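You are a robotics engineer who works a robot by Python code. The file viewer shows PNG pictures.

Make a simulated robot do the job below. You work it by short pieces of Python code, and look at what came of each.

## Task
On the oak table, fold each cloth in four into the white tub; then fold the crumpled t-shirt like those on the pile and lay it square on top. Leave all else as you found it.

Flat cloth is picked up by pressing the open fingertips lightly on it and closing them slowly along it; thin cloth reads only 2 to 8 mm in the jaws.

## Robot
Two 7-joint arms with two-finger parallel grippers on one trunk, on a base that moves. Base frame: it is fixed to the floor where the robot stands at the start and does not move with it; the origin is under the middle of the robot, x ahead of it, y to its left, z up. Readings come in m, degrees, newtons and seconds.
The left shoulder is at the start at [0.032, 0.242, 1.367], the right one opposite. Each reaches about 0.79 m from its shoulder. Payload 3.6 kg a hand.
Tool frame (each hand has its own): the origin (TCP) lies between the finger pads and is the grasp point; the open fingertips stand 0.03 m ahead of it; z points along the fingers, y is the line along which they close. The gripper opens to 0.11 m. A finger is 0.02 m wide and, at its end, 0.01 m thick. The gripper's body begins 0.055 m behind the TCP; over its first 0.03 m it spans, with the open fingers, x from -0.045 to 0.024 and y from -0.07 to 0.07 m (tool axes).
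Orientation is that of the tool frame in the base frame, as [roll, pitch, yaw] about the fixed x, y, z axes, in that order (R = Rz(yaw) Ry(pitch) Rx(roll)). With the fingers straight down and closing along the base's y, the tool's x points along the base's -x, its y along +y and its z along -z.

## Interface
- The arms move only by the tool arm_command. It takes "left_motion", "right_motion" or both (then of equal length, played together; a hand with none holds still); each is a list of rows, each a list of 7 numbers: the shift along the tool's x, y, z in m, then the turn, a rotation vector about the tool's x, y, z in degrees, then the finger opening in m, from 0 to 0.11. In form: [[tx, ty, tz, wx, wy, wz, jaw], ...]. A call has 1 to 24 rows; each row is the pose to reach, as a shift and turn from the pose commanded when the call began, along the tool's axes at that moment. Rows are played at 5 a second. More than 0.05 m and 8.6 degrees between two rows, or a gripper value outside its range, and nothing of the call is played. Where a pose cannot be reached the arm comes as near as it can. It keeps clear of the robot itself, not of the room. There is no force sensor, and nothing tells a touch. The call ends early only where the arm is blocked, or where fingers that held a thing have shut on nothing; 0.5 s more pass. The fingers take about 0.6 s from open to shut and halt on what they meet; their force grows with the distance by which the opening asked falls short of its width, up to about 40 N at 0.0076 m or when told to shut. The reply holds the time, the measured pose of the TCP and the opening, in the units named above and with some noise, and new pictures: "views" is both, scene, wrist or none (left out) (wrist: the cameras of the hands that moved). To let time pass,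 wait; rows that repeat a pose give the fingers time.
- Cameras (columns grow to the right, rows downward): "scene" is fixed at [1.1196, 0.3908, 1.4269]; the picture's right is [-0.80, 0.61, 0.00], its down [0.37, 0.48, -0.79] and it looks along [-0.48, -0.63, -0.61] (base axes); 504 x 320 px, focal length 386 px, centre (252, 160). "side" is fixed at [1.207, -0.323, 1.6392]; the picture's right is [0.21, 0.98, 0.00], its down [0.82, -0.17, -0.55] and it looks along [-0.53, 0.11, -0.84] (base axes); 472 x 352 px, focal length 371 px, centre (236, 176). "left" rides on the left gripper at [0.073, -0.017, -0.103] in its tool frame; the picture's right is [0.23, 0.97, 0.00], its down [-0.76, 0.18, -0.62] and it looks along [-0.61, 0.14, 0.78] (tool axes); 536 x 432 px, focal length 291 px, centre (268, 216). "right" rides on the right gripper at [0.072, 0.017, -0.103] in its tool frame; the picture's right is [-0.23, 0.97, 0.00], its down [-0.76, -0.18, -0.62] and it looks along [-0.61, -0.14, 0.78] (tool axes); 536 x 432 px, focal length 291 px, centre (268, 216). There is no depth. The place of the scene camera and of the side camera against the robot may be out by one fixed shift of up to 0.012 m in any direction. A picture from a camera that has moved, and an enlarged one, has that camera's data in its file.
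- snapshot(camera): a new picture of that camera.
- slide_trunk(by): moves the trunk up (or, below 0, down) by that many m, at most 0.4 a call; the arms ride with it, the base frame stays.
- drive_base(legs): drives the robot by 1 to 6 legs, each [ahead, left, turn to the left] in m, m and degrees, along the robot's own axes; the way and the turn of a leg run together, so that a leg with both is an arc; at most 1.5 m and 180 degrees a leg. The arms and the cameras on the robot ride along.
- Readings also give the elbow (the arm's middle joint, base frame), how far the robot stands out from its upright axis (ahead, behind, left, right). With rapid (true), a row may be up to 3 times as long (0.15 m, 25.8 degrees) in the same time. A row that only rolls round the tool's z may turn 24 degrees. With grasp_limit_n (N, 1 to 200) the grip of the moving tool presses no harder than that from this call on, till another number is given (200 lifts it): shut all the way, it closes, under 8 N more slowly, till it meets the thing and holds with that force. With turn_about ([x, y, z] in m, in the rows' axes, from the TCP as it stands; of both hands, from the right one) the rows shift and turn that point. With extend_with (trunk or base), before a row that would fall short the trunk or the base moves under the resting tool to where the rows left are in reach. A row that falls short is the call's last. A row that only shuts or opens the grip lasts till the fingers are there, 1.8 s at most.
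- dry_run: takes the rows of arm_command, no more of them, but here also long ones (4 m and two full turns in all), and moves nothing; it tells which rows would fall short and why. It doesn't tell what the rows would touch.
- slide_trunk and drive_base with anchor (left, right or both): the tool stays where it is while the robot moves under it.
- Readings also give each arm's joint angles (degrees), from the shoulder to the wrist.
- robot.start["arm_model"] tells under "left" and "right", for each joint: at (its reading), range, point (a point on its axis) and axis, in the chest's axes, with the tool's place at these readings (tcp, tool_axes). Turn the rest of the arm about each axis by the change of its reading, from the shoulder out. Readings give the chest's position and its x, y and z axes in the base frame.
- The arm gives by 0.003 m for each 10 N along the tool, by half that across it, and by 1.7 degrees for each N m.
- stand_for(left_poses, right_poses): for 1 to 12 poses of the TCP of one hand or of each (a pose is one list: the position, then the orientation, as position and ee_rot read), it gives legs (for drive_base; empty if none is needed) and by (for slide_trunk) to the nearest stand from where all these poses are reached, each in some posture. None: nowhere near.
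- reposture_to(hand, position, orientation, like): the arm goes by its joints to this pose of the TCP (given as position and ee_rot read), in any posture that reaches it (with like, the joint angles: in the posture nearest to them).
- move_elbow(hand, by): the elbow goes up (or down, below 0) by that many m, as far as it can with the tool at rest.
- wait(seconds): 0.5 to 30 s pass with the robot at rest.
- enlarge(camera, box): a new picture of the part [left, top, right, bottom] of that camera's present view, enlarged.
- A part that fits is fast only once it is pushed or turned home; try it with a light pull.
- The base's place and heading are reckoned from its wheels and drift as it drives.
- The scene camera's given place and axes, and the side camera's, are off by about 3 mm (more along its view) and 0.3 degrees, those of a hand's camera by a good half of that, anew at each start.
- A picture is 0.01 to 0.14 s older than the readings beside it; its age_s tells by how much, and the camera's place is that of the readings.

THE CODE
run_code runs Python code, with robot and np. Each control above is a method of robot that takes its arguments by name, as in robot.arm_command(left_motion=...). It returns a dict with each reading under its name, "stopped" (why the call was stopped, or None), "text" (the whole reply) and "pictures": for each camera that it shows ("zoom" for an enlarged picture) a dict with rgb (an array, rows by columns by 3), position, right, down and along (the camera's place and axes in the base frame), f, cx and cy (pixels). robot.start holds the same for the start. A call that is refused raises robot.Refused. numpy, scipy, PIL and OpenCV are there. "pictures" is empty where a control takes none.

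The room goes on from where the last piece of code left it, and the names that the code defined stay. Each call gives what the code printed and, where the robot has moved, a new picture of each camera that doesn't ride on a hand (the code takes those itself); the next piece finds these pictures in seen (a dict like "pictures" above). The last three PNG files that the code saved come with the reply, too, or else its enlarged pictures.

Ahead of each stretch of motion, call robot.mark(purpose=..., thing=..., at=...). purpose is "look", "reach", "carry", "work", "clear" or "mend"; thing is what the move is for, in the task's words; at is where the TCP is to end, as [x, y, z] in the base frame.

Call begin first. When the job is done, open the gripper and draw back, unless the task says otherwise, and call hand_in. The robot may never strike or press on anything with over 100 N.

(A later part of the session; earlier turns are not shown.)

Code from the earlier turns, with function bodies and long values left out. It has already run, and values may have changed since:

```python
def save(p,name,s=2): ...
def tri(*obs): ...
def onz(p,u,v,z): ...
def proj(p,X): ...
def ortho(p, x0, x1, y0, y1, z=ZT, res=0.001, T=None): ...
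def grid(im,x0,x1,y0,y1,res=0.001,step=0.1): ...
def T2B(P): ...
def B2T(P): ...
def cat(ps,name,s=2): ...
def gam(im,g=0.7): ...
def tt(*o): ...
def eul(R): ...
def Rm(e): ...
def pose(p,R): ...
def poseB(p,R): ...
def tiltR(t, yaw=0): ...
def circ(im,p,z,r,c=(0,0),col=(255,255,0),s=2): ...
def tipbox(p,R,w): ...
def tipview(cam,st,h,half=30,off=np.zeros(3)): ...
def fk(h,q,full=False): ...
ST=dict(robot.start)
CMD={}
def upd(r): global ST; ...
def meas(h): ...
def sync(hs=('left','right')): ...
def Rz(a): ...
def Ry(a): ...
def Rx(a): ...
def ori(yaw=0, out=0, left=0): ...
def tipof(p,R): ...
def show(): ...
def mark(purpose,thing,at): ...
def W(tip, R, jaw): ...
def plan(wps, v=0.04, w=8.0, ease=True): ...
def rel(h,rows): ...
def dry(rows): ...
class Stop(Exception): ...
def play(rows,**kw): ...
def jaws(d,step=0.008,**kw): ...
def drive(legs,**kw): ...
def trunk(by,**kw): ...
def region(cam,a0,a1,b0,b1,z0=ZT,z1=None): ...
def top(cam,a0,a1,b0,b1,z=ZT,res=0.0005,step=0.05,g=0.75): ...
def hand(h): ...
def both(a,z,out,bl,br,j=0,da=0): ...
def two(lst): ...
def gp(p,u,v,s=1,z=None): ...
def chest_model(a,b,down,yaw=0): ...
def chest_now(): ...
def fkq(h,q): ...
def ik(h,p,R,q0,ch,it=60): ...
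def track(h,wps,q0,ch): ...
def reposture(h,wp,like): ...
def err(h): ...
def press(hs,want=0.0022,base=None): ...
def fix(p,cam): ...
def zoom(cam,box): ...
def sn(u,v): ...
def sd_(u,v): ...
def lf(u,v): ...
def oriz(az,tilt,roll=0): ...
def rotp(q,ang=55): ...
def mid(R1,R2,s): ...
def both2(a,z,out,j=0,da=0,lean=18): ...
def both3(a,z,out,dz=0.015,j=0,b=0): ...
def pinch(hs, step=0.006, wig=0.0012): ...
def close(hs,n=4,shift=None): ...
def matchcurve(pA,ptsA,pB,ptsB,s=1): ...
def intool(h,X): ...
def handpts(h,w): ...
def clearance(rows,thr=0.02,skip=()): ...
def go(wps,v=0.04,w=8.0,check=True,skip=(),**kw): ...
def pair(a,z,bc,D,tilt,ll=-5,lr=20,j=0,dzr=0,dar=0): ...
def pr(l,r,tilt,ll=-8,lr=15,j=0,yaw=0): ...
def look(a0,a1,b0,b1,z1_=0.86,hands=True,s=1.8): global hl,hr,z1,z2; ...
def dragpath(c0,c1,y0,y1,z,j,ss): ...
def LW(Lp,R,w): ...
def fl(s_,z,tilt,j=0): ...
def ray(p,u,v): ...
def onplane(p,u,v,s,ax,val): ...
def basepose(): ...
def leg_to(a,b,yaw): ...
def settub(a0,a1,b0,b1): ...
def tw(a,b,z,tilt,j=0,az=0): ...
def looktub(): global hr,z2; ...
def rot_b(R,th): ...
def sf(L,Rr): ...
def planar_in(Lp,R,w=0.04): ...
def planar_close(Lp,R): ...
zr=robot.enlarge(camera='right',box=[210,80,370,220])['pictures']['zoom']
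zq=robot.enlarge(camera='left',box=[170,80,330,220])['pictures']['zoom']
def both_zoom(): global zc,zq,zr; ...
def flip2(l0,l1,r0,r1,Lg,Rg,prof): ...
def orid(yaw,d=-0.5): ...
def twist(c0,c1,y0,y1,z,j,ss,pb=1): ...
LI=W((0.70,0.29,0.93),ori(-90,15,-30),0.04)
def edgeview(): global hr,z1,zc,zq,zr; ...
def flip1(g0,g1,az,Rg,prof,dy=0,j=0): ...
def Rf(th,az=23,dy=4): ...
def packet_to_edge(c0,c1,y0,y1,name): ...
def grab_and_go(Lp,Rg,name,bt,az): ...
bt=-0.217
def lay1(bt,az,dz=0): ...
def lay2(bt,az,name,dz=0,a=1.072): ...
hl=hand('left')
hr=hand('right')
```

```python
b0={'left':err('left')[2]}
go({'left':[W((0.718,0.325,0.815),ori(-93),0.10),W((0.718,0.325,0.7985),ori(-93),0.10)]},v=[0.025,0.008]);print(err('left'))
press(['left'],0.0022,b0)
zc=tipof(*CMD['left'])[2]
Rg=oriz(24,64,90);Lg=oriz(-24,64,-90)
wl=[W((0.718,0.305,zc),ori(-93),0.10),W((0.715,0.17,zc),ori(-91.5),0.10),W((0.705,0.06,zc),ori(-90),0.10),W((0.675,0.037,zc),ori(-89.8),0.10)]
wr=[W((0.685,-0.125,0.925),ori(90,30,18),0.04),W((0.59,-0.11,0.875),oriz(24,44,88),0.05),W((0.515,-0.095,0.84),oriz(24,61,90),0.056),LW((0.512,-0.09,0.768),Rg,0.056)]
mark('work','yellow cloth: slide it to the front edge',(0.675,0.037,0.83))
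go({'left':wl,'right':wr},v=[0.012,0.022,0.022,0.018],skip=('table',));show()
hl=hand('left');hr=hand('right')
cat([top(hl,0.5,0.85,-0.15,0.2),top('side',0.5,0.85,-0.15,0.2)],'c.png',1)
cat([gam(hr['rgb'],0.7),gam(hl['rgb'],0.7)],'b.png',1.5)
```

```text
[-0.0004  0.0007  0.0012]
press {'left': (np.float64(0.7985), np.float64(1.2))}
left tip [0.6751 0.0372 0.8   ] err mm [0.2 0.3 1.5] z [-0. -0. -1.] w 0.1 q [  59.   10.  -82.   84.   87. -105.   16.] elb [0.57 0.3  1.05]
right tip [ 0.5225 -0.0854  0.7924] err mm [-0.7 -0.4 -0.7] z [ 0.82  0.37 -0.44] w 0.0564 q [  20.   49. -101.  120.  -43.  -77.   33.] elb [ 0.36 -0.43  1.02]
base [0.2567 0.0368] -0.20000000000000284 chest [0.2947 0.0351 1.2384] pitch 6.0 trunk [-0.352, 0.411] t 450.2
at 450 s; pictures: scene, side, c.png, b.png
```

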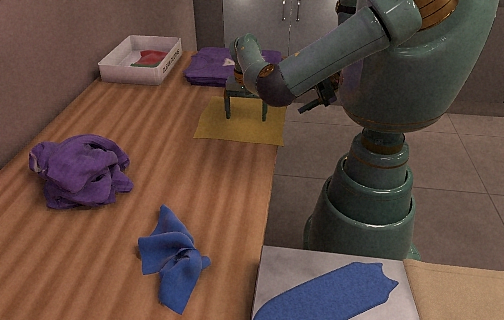

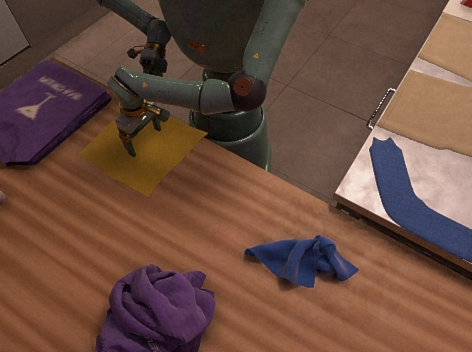

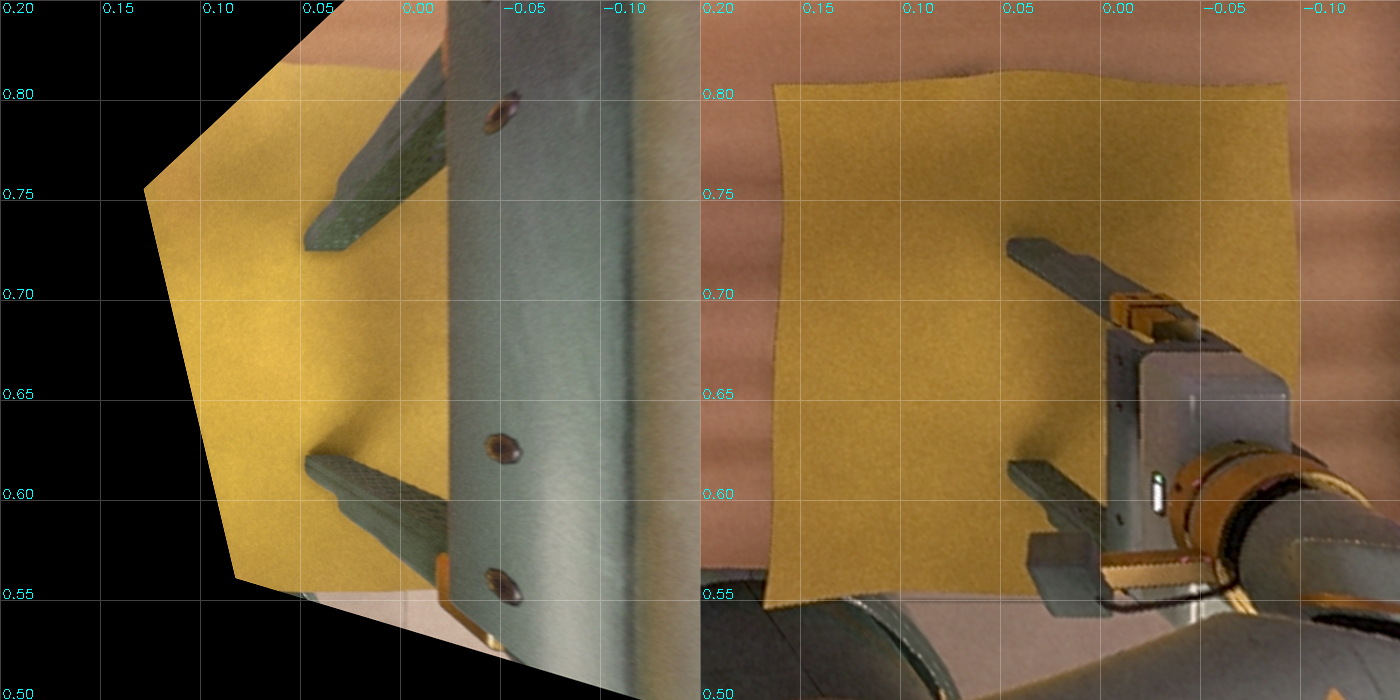

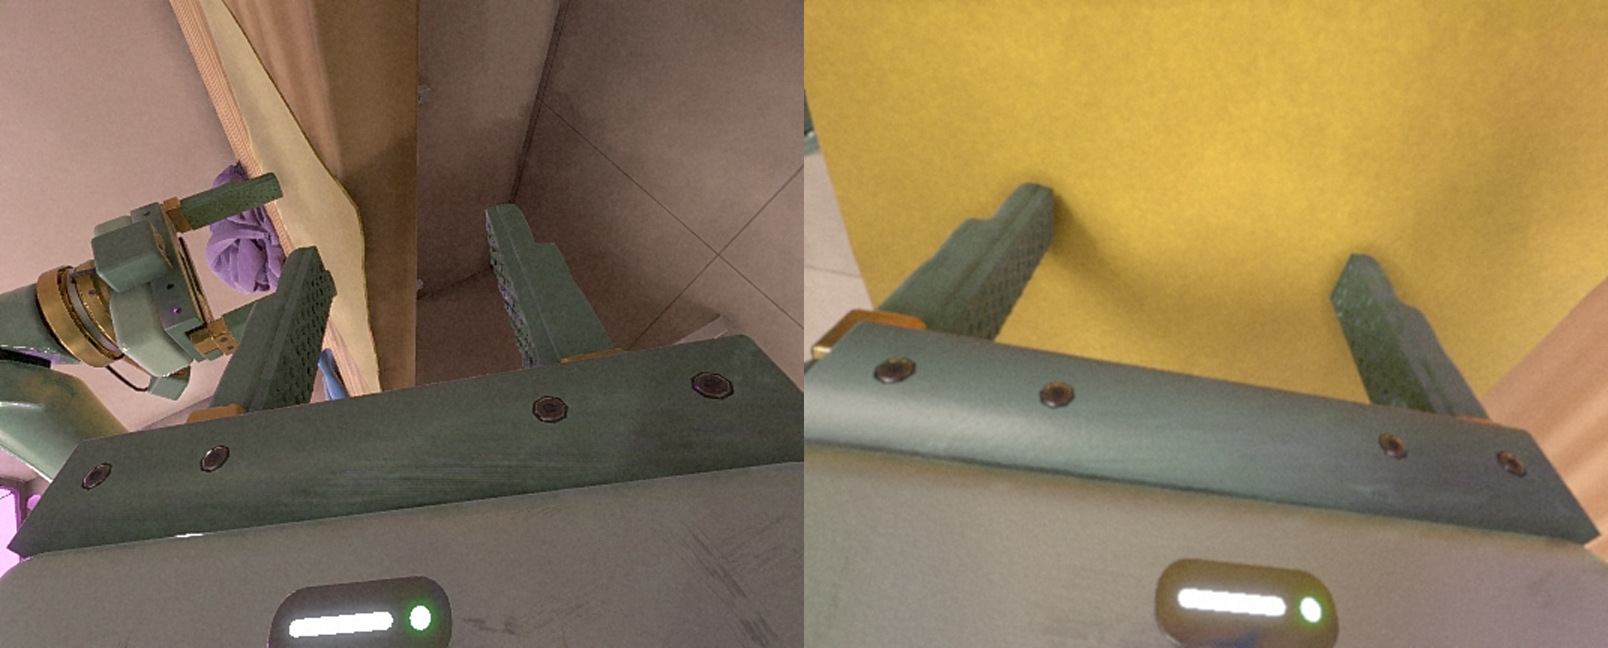

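```python
go({'left':[W((0.671,0.037,zc),ori(-89.8),0.10)]},v=0.005)
wl=[W((0.668,0.045,0.835),ori(-90,4,-2),0.095),W((0.60,0.13,0.868),oriz(-24,40,-88),0.06),W((0.52,0.165,0.84),oriz(-24,61,-90),0.056),LW((0.517,0.164,0.768),Lg,0.056)]
mark('reach','yellow cloth: near corners',(0.535,0.155,0.815))
go({'left':wl},v=0.03,skip=('table',));show()
both_zoom();zc=region('scene',0.5,0.62,-0.13,0.19,0.76,0.83);cat([gam(zc['rgb'],0.6)],'b.png',2)
cat([top('side',0.5,0.85,-0.15,0.2)],'c.png',1.2)
```

```text
left tip [0.5273 0.1587 0.7935] err mm [-0.9 -0.3  0.3] z [ 0.82 -0.37 -0.44] w 0.0571 q [  29.   48. -112.  120.  -38.  -83.   39.] elb [0.4  0.49 1.02]
right tip [ 0.5223 -0.0854  0.7925] err mm [-0.9 -0.3 -0.6] z [ 0.82  0.37 -0.44] w 0.0564 q [  20.   49. -101.  120.  -43.  -76.   33.] elb [ 0.36 -0.42  1.02]
base [0.2567 0.0368] -0.20000000000000284 chest [0.2944 0.0352 1.239 ] pitch 6.0 trunk [-0.352, 0.411] t 454.0
at 454 s; pictures: scene, side, a.png, b.png, c.png
```

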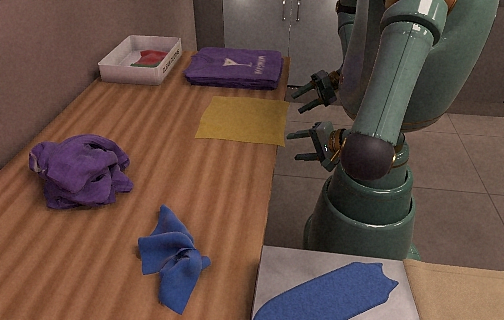

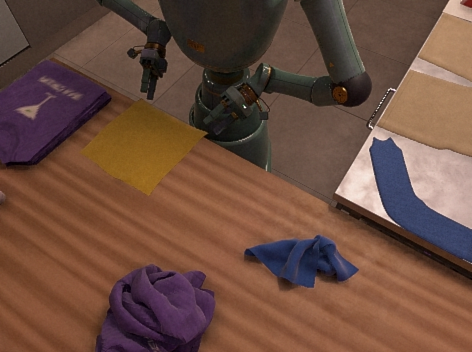

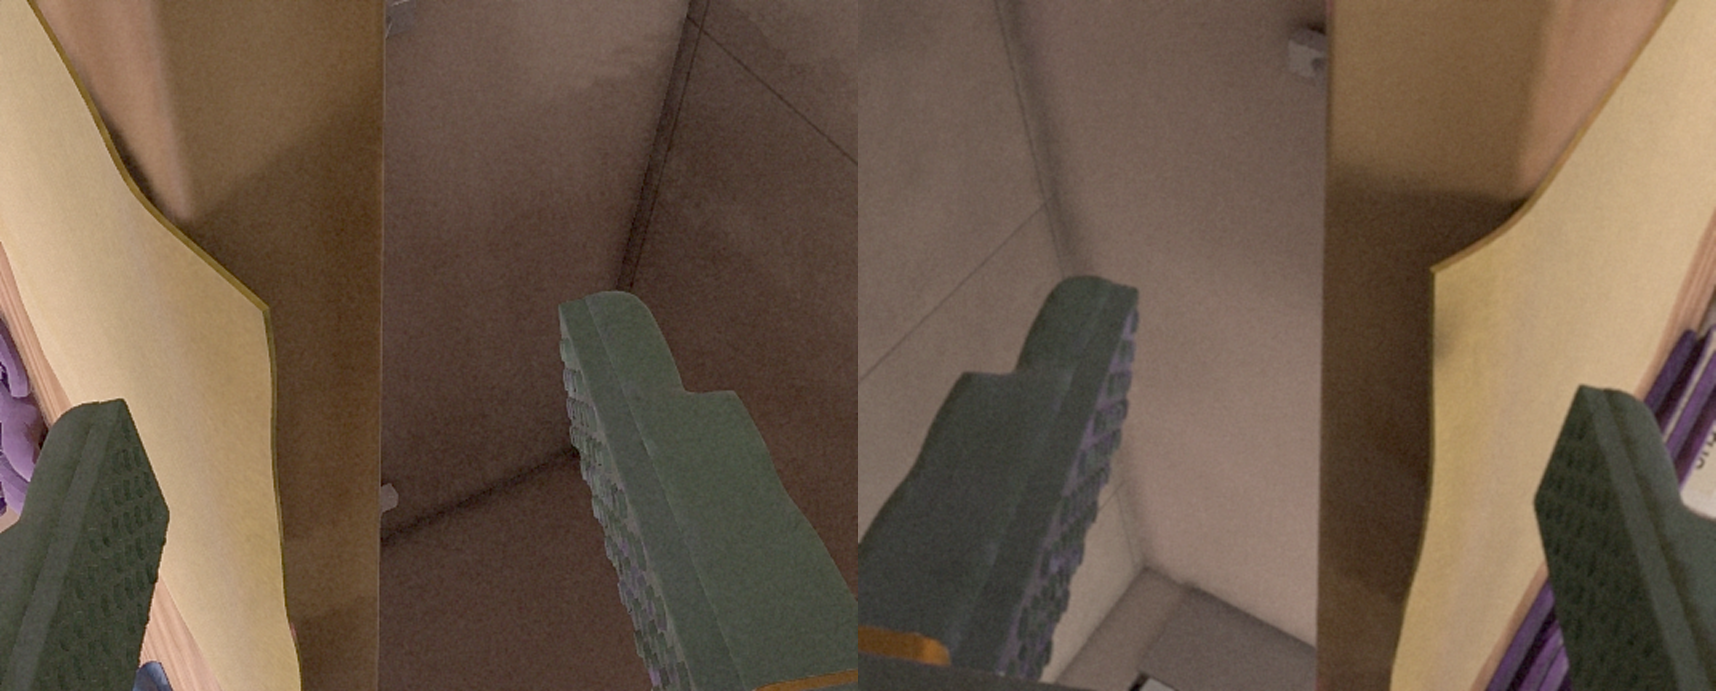

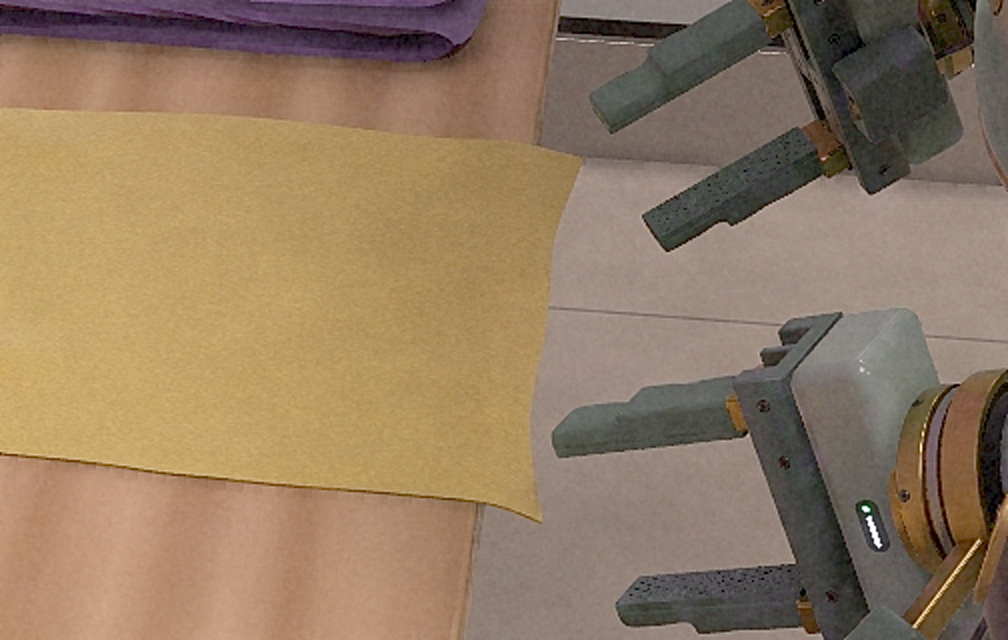

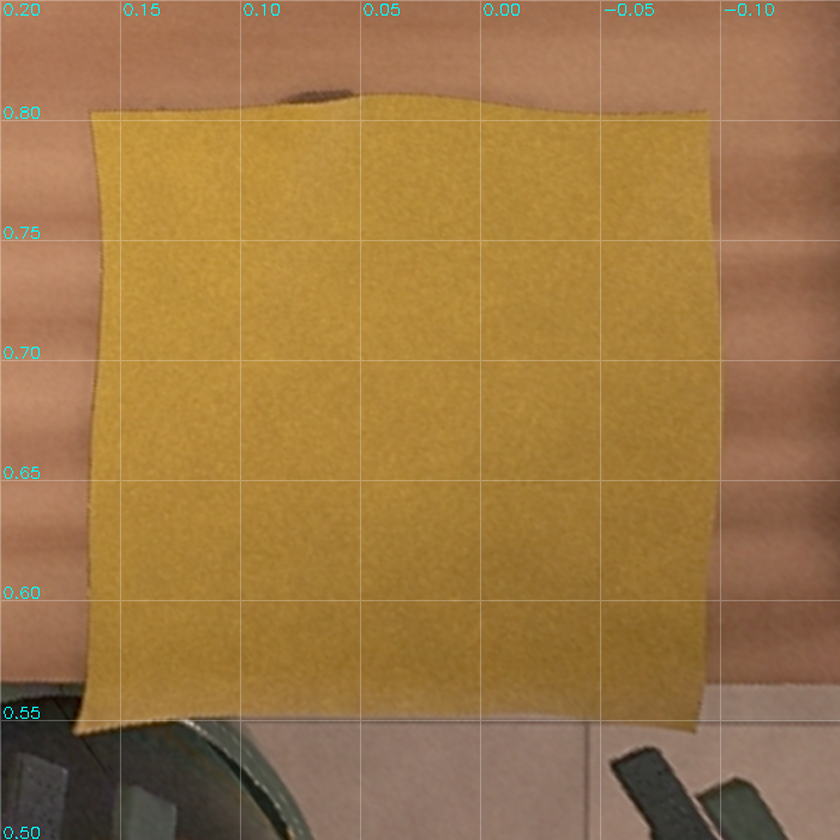

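```python
print('left corner',tt((zq,(1433-858)/1.6,270/1.6),(zc,542/2,522/2)))
print('right corner',tt((zr,268/1.6,308/1.6),(zc,583/2,156/2)))
print('table edge at cloth L',tt((zq,(1522-858)/1.6,212/1.6),(zc,482/2,502/2)),'R',tt((zr,180/1.6,228/1.6),(zc,541/2,147/2)))
```

```text
left corner (array([0.5436, 0.1714, 0.7951]), array([0.0008, 0.0008]))
right corner (array([ 0.5429, -0.0892,  0.7951]), array([0.0015, 0.0015]))
table edge at cloth L (array([0.5648, 0.1672, 0.7989]), array([0.0005, 0.0005])) R (array([ 0.5613, -0.0903,  0.7986]), array([0.0001, 0.0001]))
at 454 s; pictures: none, as the robot has not moved
```

```python
def scoop(a,b,R): return [LW((a,b,0.773),R,0.05),LW((a,b,0.789),R,0.032),LW((a-0.001,b,0.797),R,0.016),LW((a,b,0.802),R,0.0),LW((a,b,0.805),R,0.0)]
go({'left':scoop(0.559,0.152,Lg),'right':scoop(0.556,-0.071,Rg)},v=[0.018,0.01,0.008,0.005,0.005],skip=('table',));print(ST['left_width'],ST['right_width'])
both_zoom()
cat([top('side',0.5,0.85,-0.15,0.2)],'c.png',1.2)
```

```text
0.002 0.002
at 456 s; pictures: scene, side, a.png, c.png
```

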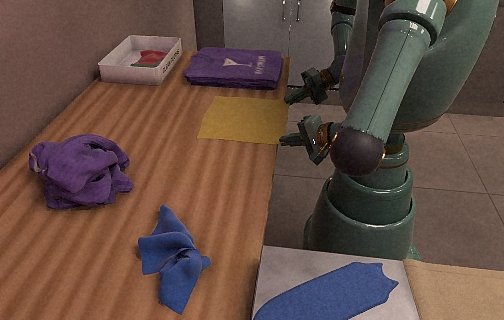

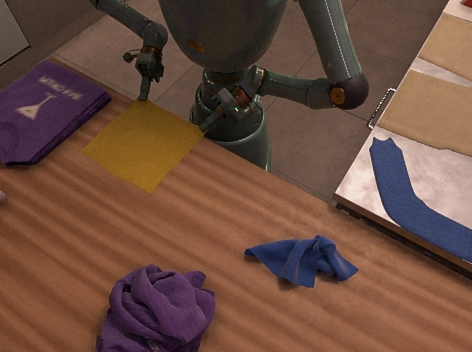

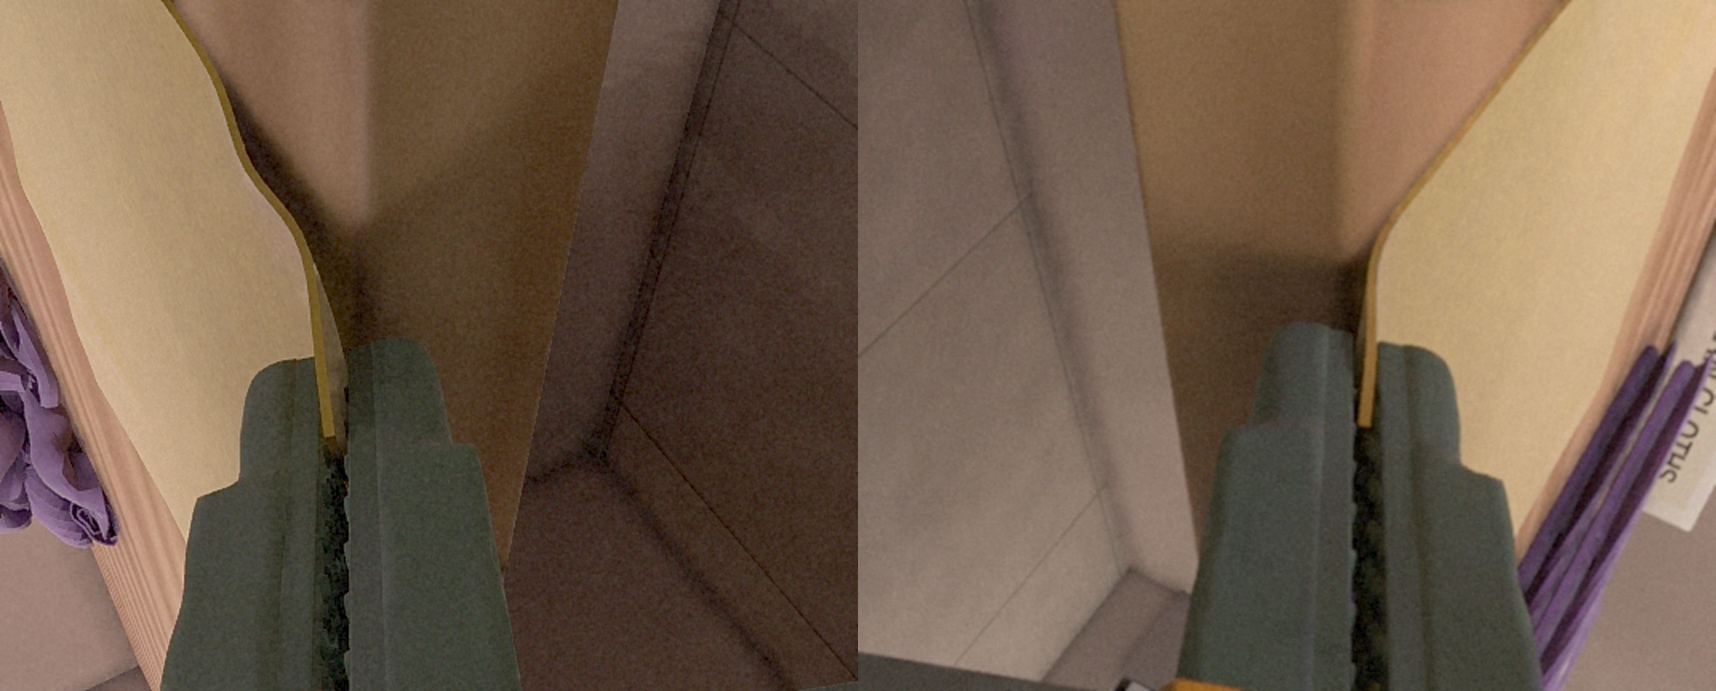

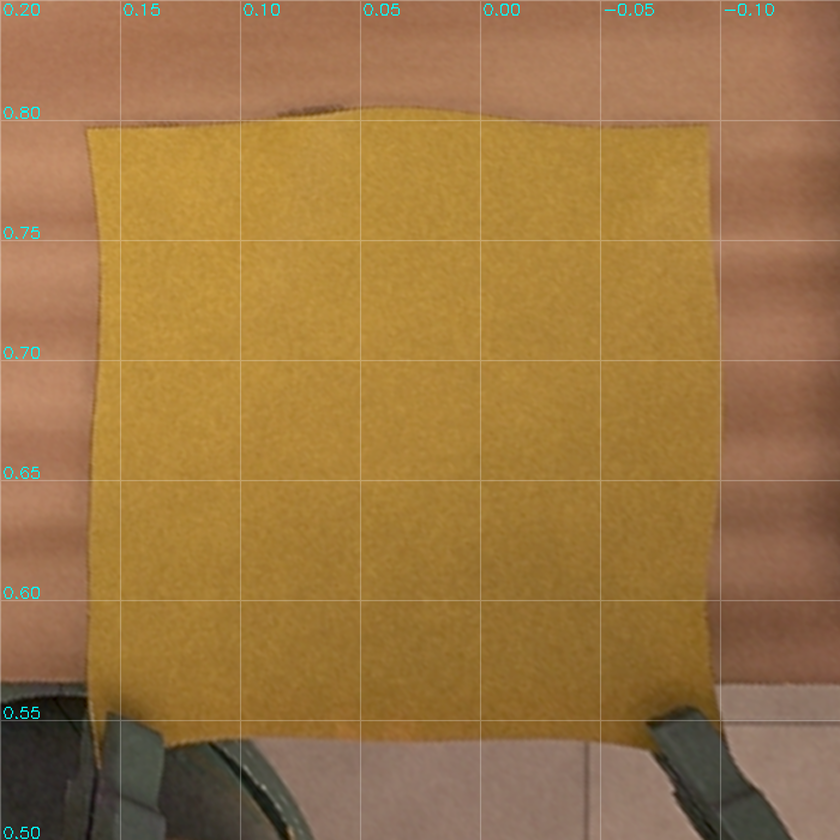

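```python
prof=[(0.07,0.83,10),(0.2,0.862,26),(0.36,0.884,46),(0.55,0.888,64),(0.75,0.872,74),(0.9,0.85,78),(1.0,0.828,78)]
mark('work','yellow cloth: first fold',(0.775,0.16,0.855))
go(flip2((0.559,0.152),(0.764,0.149),(0.556,-0.071),(0.768,-0.074),Lg,Rg,prof),v=0.02,w=7,skip=('table',))
look(0.62,0.85,-0.14,0.18,0.85)
```

```text
at 460 s; pictures: scene, side, a.png, b.png
```

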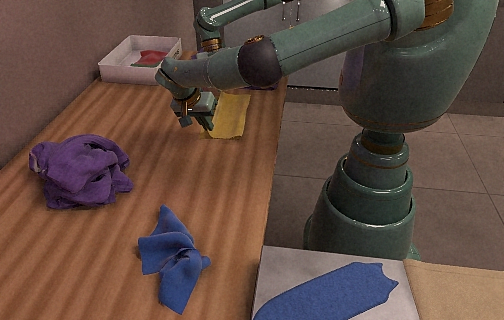

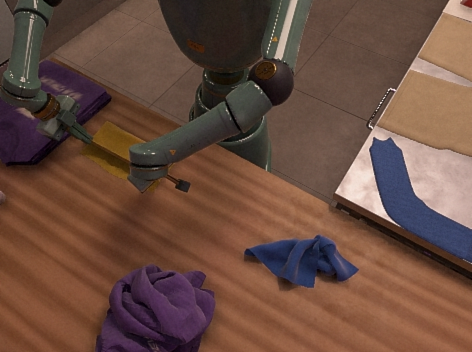

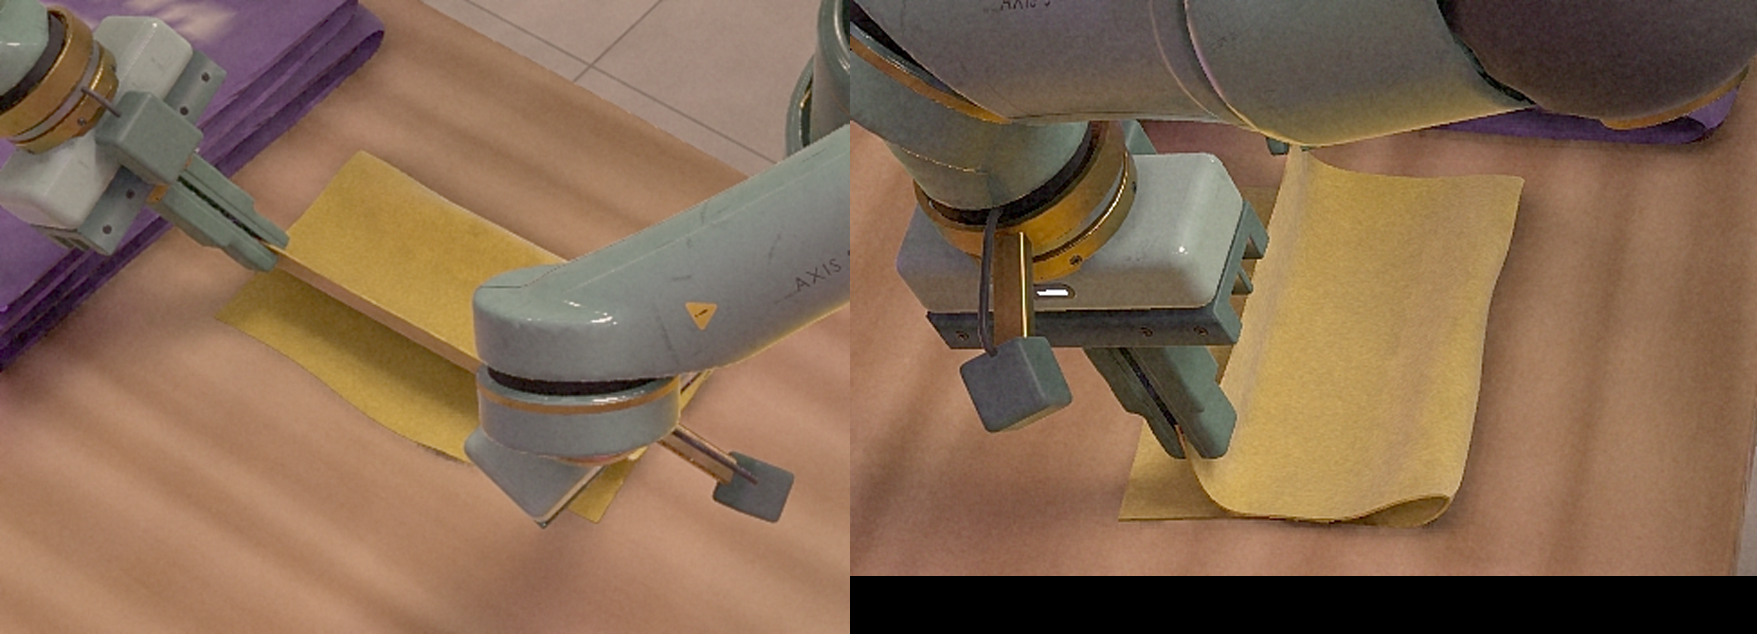

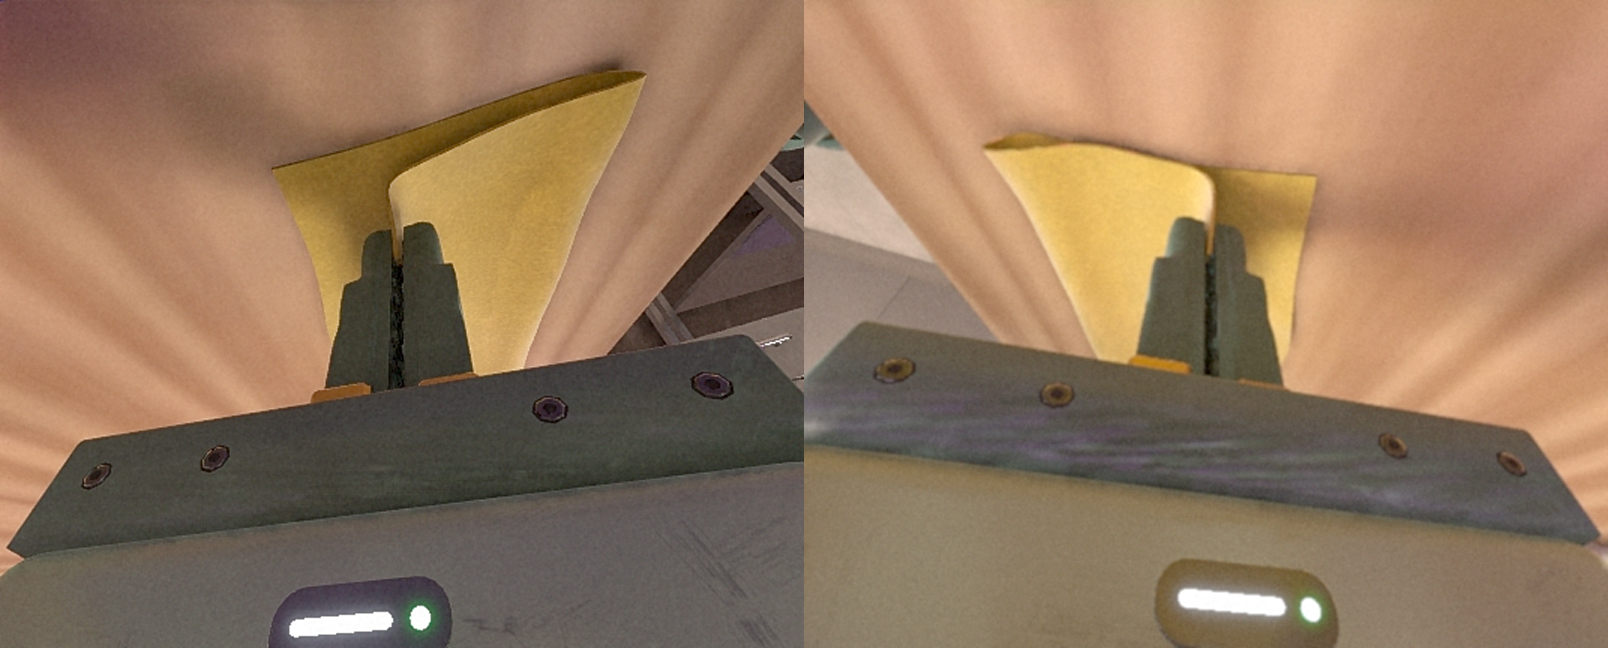

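```python
fr,fo,fl_,fol=gp(hr,273,168,1.5),gp(hr,646,75,1.5,0.808),gp(hl,1316-804,176,1.5),gp(hl,984-804,147,1.5,0.808)
print(fr,fo,fl_,fol,fr[0]-fo[0],fl_[0]-fol[0])
assert 0.115<fr[0]-fo[0]<0.131 and 0.115<fl_[0]-fol[0]<0.131
def release2(name):
    l=tipof(*CMD['left']);r=tipof(*CMD['right']);d=lambda a,b,z:np.array([a,b,z])
    mark('clear',name,l+d(0.02,0.01,0.07))
    go(two([(W(l+d(0.003,0,-0.002),Ry(78)@Lg,0.02),W(r+d(0.003,0,-0.002),Ry(78)@Rg,0.02)),(W(l+d(0.013,0.001,0.004),Ry(74)@Lg,0.04),W(r+d(0.013,-0.001,0.004),Ry(74)@Rg,0.04)),(W(l+d(0.02,0.01,0.042),Ry(66)@Lg,0.04),W(r+d(0.017,0,0.042),Ry(66)@Rg,0.05))]),v=[0.01,0.01,0.02],w=5)
release2('yellow cloth')
hr=hand('right');hl=hand('left')
cat([top(hl,0.62,0.84,0.0,0.2,z=0.804),top(hr,0.62,0.84,-0.16,0.04,z=0.804),top('side',0.62,0.84,-0.16,0.2,z=0.804)],'c.png',1)
```

```text
[ 0.8013 -0.0956  0.8   ] [ 0.6765 -0.1056  0.808 ] [0.7922 0.1673 0.8   ] [0.6685 0.1525 0.808 ] 0.12480302663503384 0.12376110471047741
at 461 s; pictures: scene, side, c.png
```

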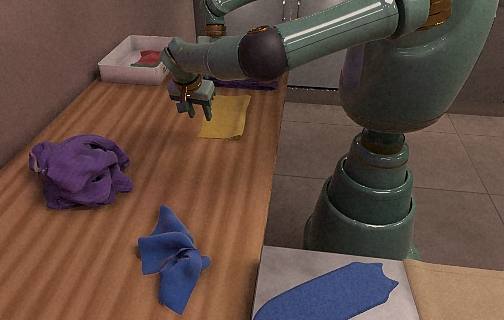

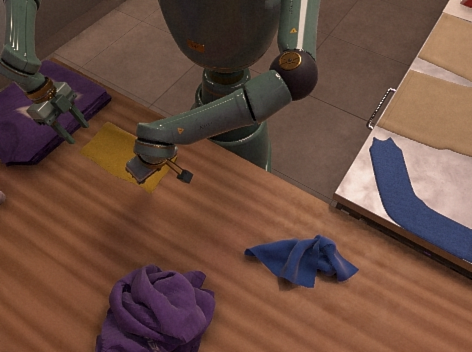

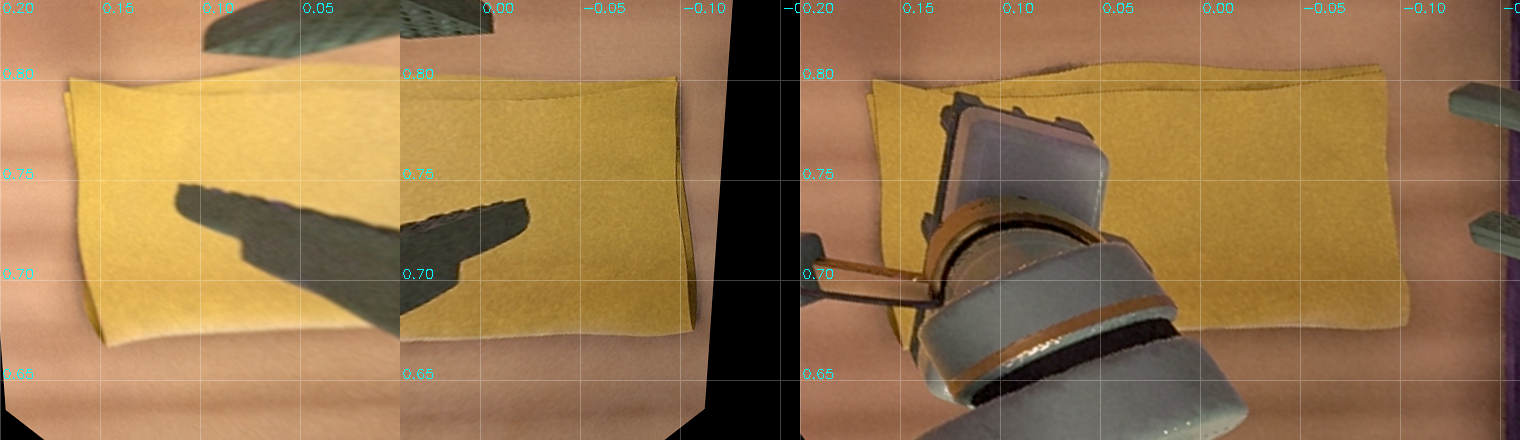

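```python
def twist_strip(c0,c1,y0,y1,name):
    c0,c1=np.array(c0),np.array(c1)
    wl=[W((0.76,0.25,0.92),ori(-90,8,-26),0.04),LI,LI]
    wr=[W((c0[0]+0.03,c0[1]-0.065,0.875),ori(125,0,10),0.08),W((*c0,0.835),orid(y0),0.108),W((*c0,0.7975),orid(y0),0.108)]
    mark('reach',name+': turn the strip',(*c0,0.83))
    go({'left':wl,'right':wr},v=[0.035,0.03,0.012]);print(err('right'))
    press(['right'],0.0018)
    zc=tipof(*CMD['right'])[2]
    mark('work',name+': turn the strip and slide its end over the edge',(*c1,0.83))
    go({'right':twist(c0,c1,y0,y1,zc,0.108,(0.25,0.5,0.75,1),2)},v=0.015,w=6);print(err('right'))
LI=W((0.72,0.31,0.94),ori(-90,15,-28),0.04)
twist_strip((0.737,0.030),(0.662,-0.008),181,107,'yellow cloth')
hr=hand('right')
cat([top(hr,0.5,0.8,-0.16,0.06,z=0.804),top('side',0.5,0.84,-0.18,0.12,z=0.804)],'c.png',1)
```

```text
[-0.0005  0.0003  0.0011]
press {'right': (np.float64(0.7975), np.float64(1.1))}
[0.0003 0.0013 0.0015]
at 469 s; pictures: scene, side, c.png
```

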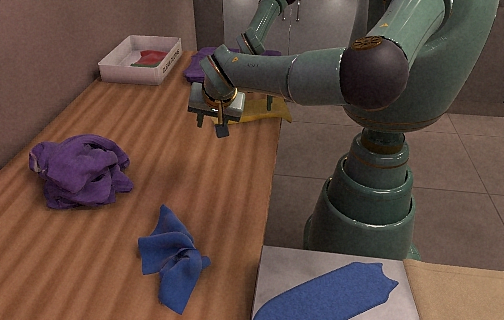

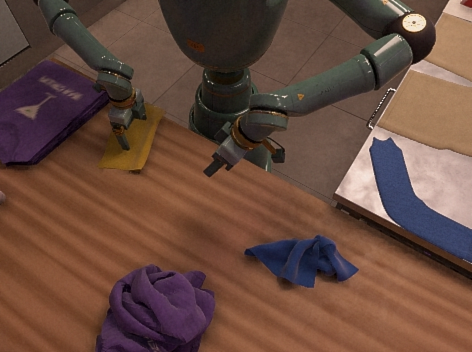

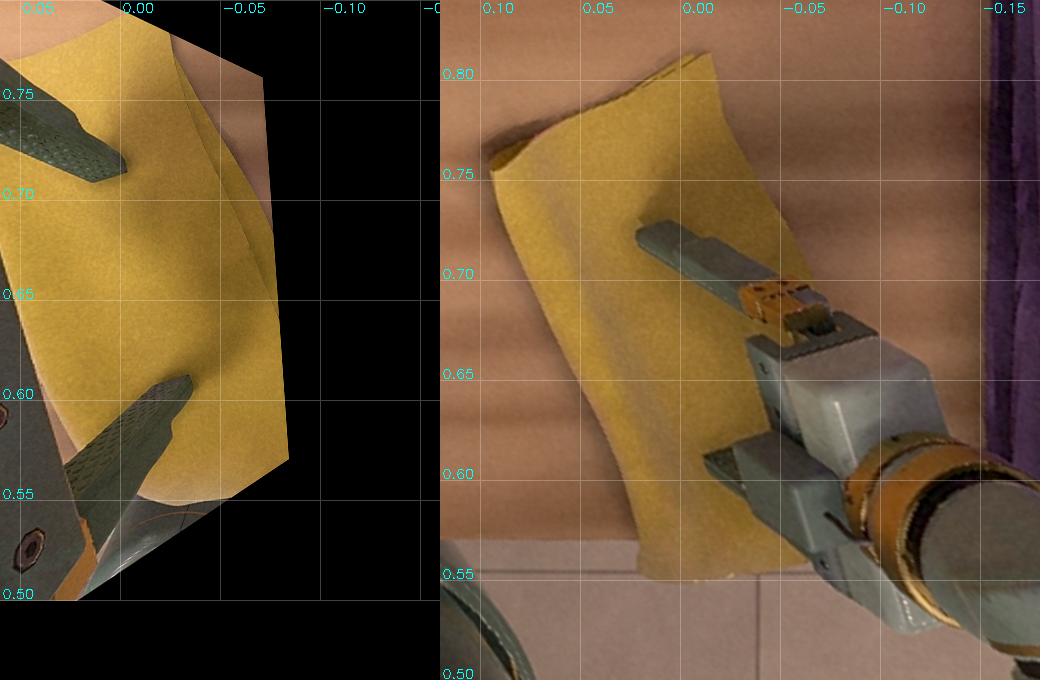

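```python
def pregrasp(b,azg,name,j=0.10):
    global Rg
    Rg=oriz(azg,65,90);t=tipof(*CMD['right'])
    wr=[W((t[0]-0.001,t[1],0.834),Rz(azg-20)@CMD['right'][1] if False else Ry(-3)@CMD['right'][1],j),W((0.59,b-0.008,0.858),oriz(azg,38,88),0.062),W((0.518,b-0.034,0.842),oriz(azg,60,90),0.056),LW((0.508,b-0.036,0.768),Rg,0.056)]
    mark('reach',name,(0.53,b-0.012,0.815))
    go({'right':wr},v=0.03,skip=('table',));edgeview()
pregrasp(-0.045,26,'yellow cloth: end of the strip')
cat([top('side',0.5,0.84,-0.18,0.12,z=0.804)],'c.png',1.3)
```

```text
at 472 s; pictures: scene, side, a.png, b.png, c.png
```

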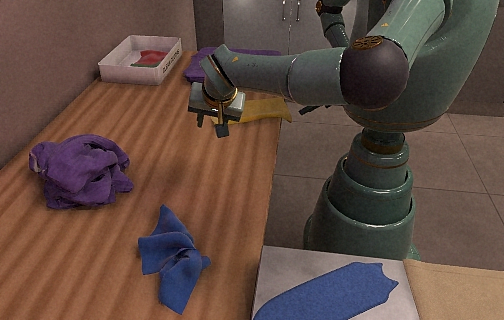

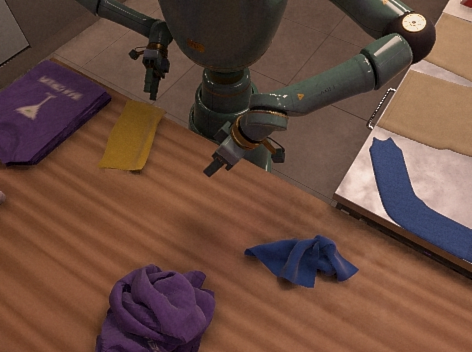

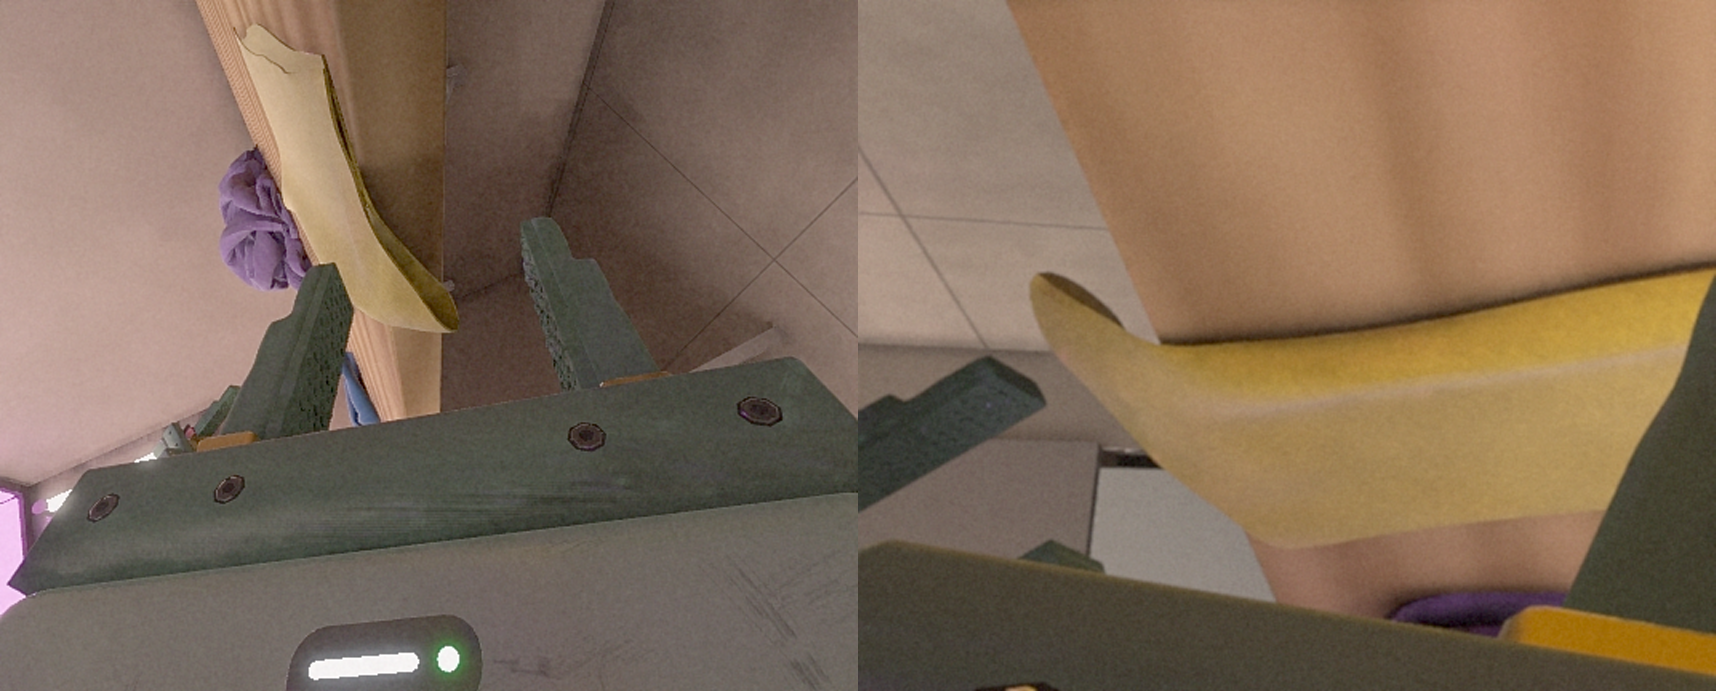

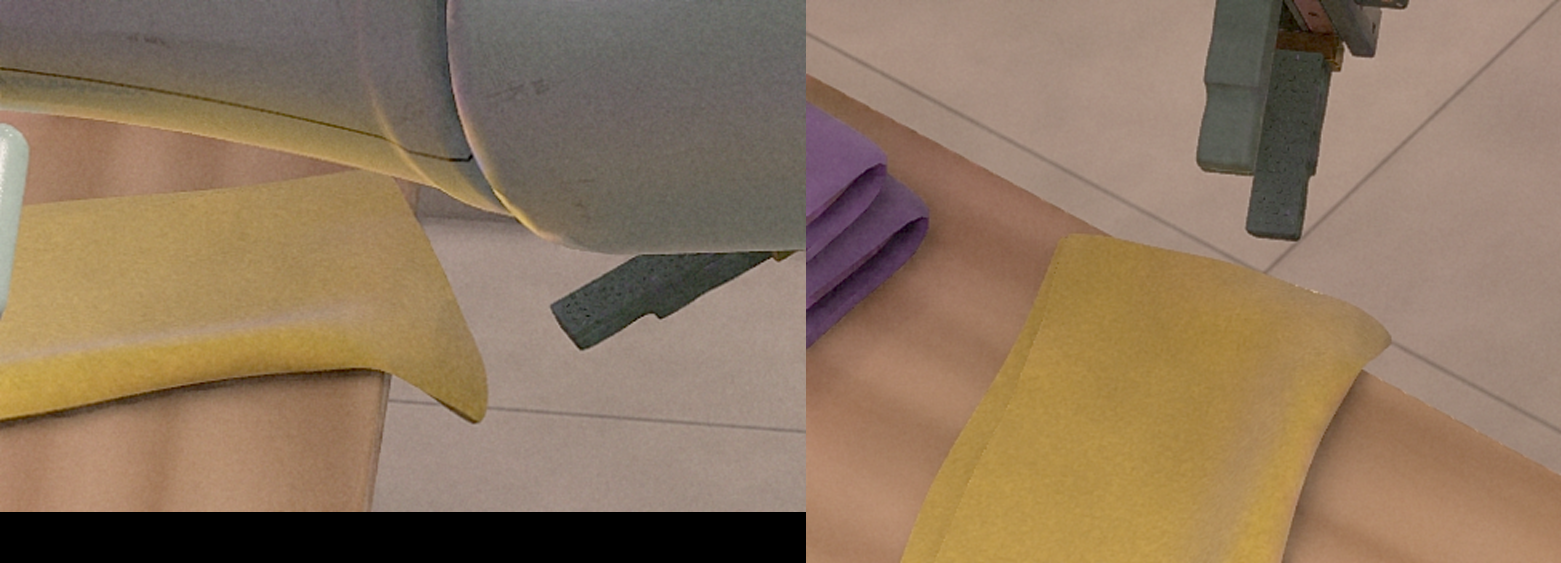

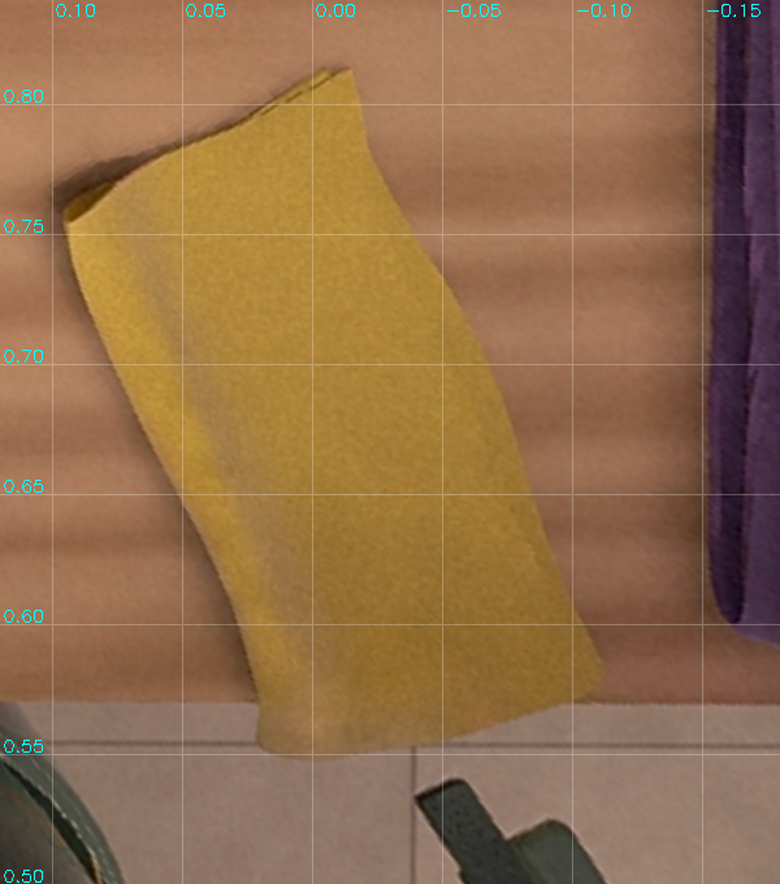

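```python
def scoop1(a,b): 
    go({'right':[LW((a,b,0.769),Rg,0.052),LW((a,b,0.786),Rg,0.036),LW((a-0.002,b-0.001,0.795),Rg,0.02),LW((a-0.001,b-0.001,0.802),Rg,0.0),LW((a-0.001,b-0.001,0.805),Rg,0.0)]},v=[0.018,0.01,0.01,0.005,0.005],skip=('table',));print(ST['right_width'])
    edgeview();cat([top('side',0.5,0.84,-0.18,0.12,z=0.804)],'c.png',1.3)
scoop1(0.555,-0.041)
```

```text
0.0026
at 474 s; pictures: scene, side, a.png, b.png, c.png
```

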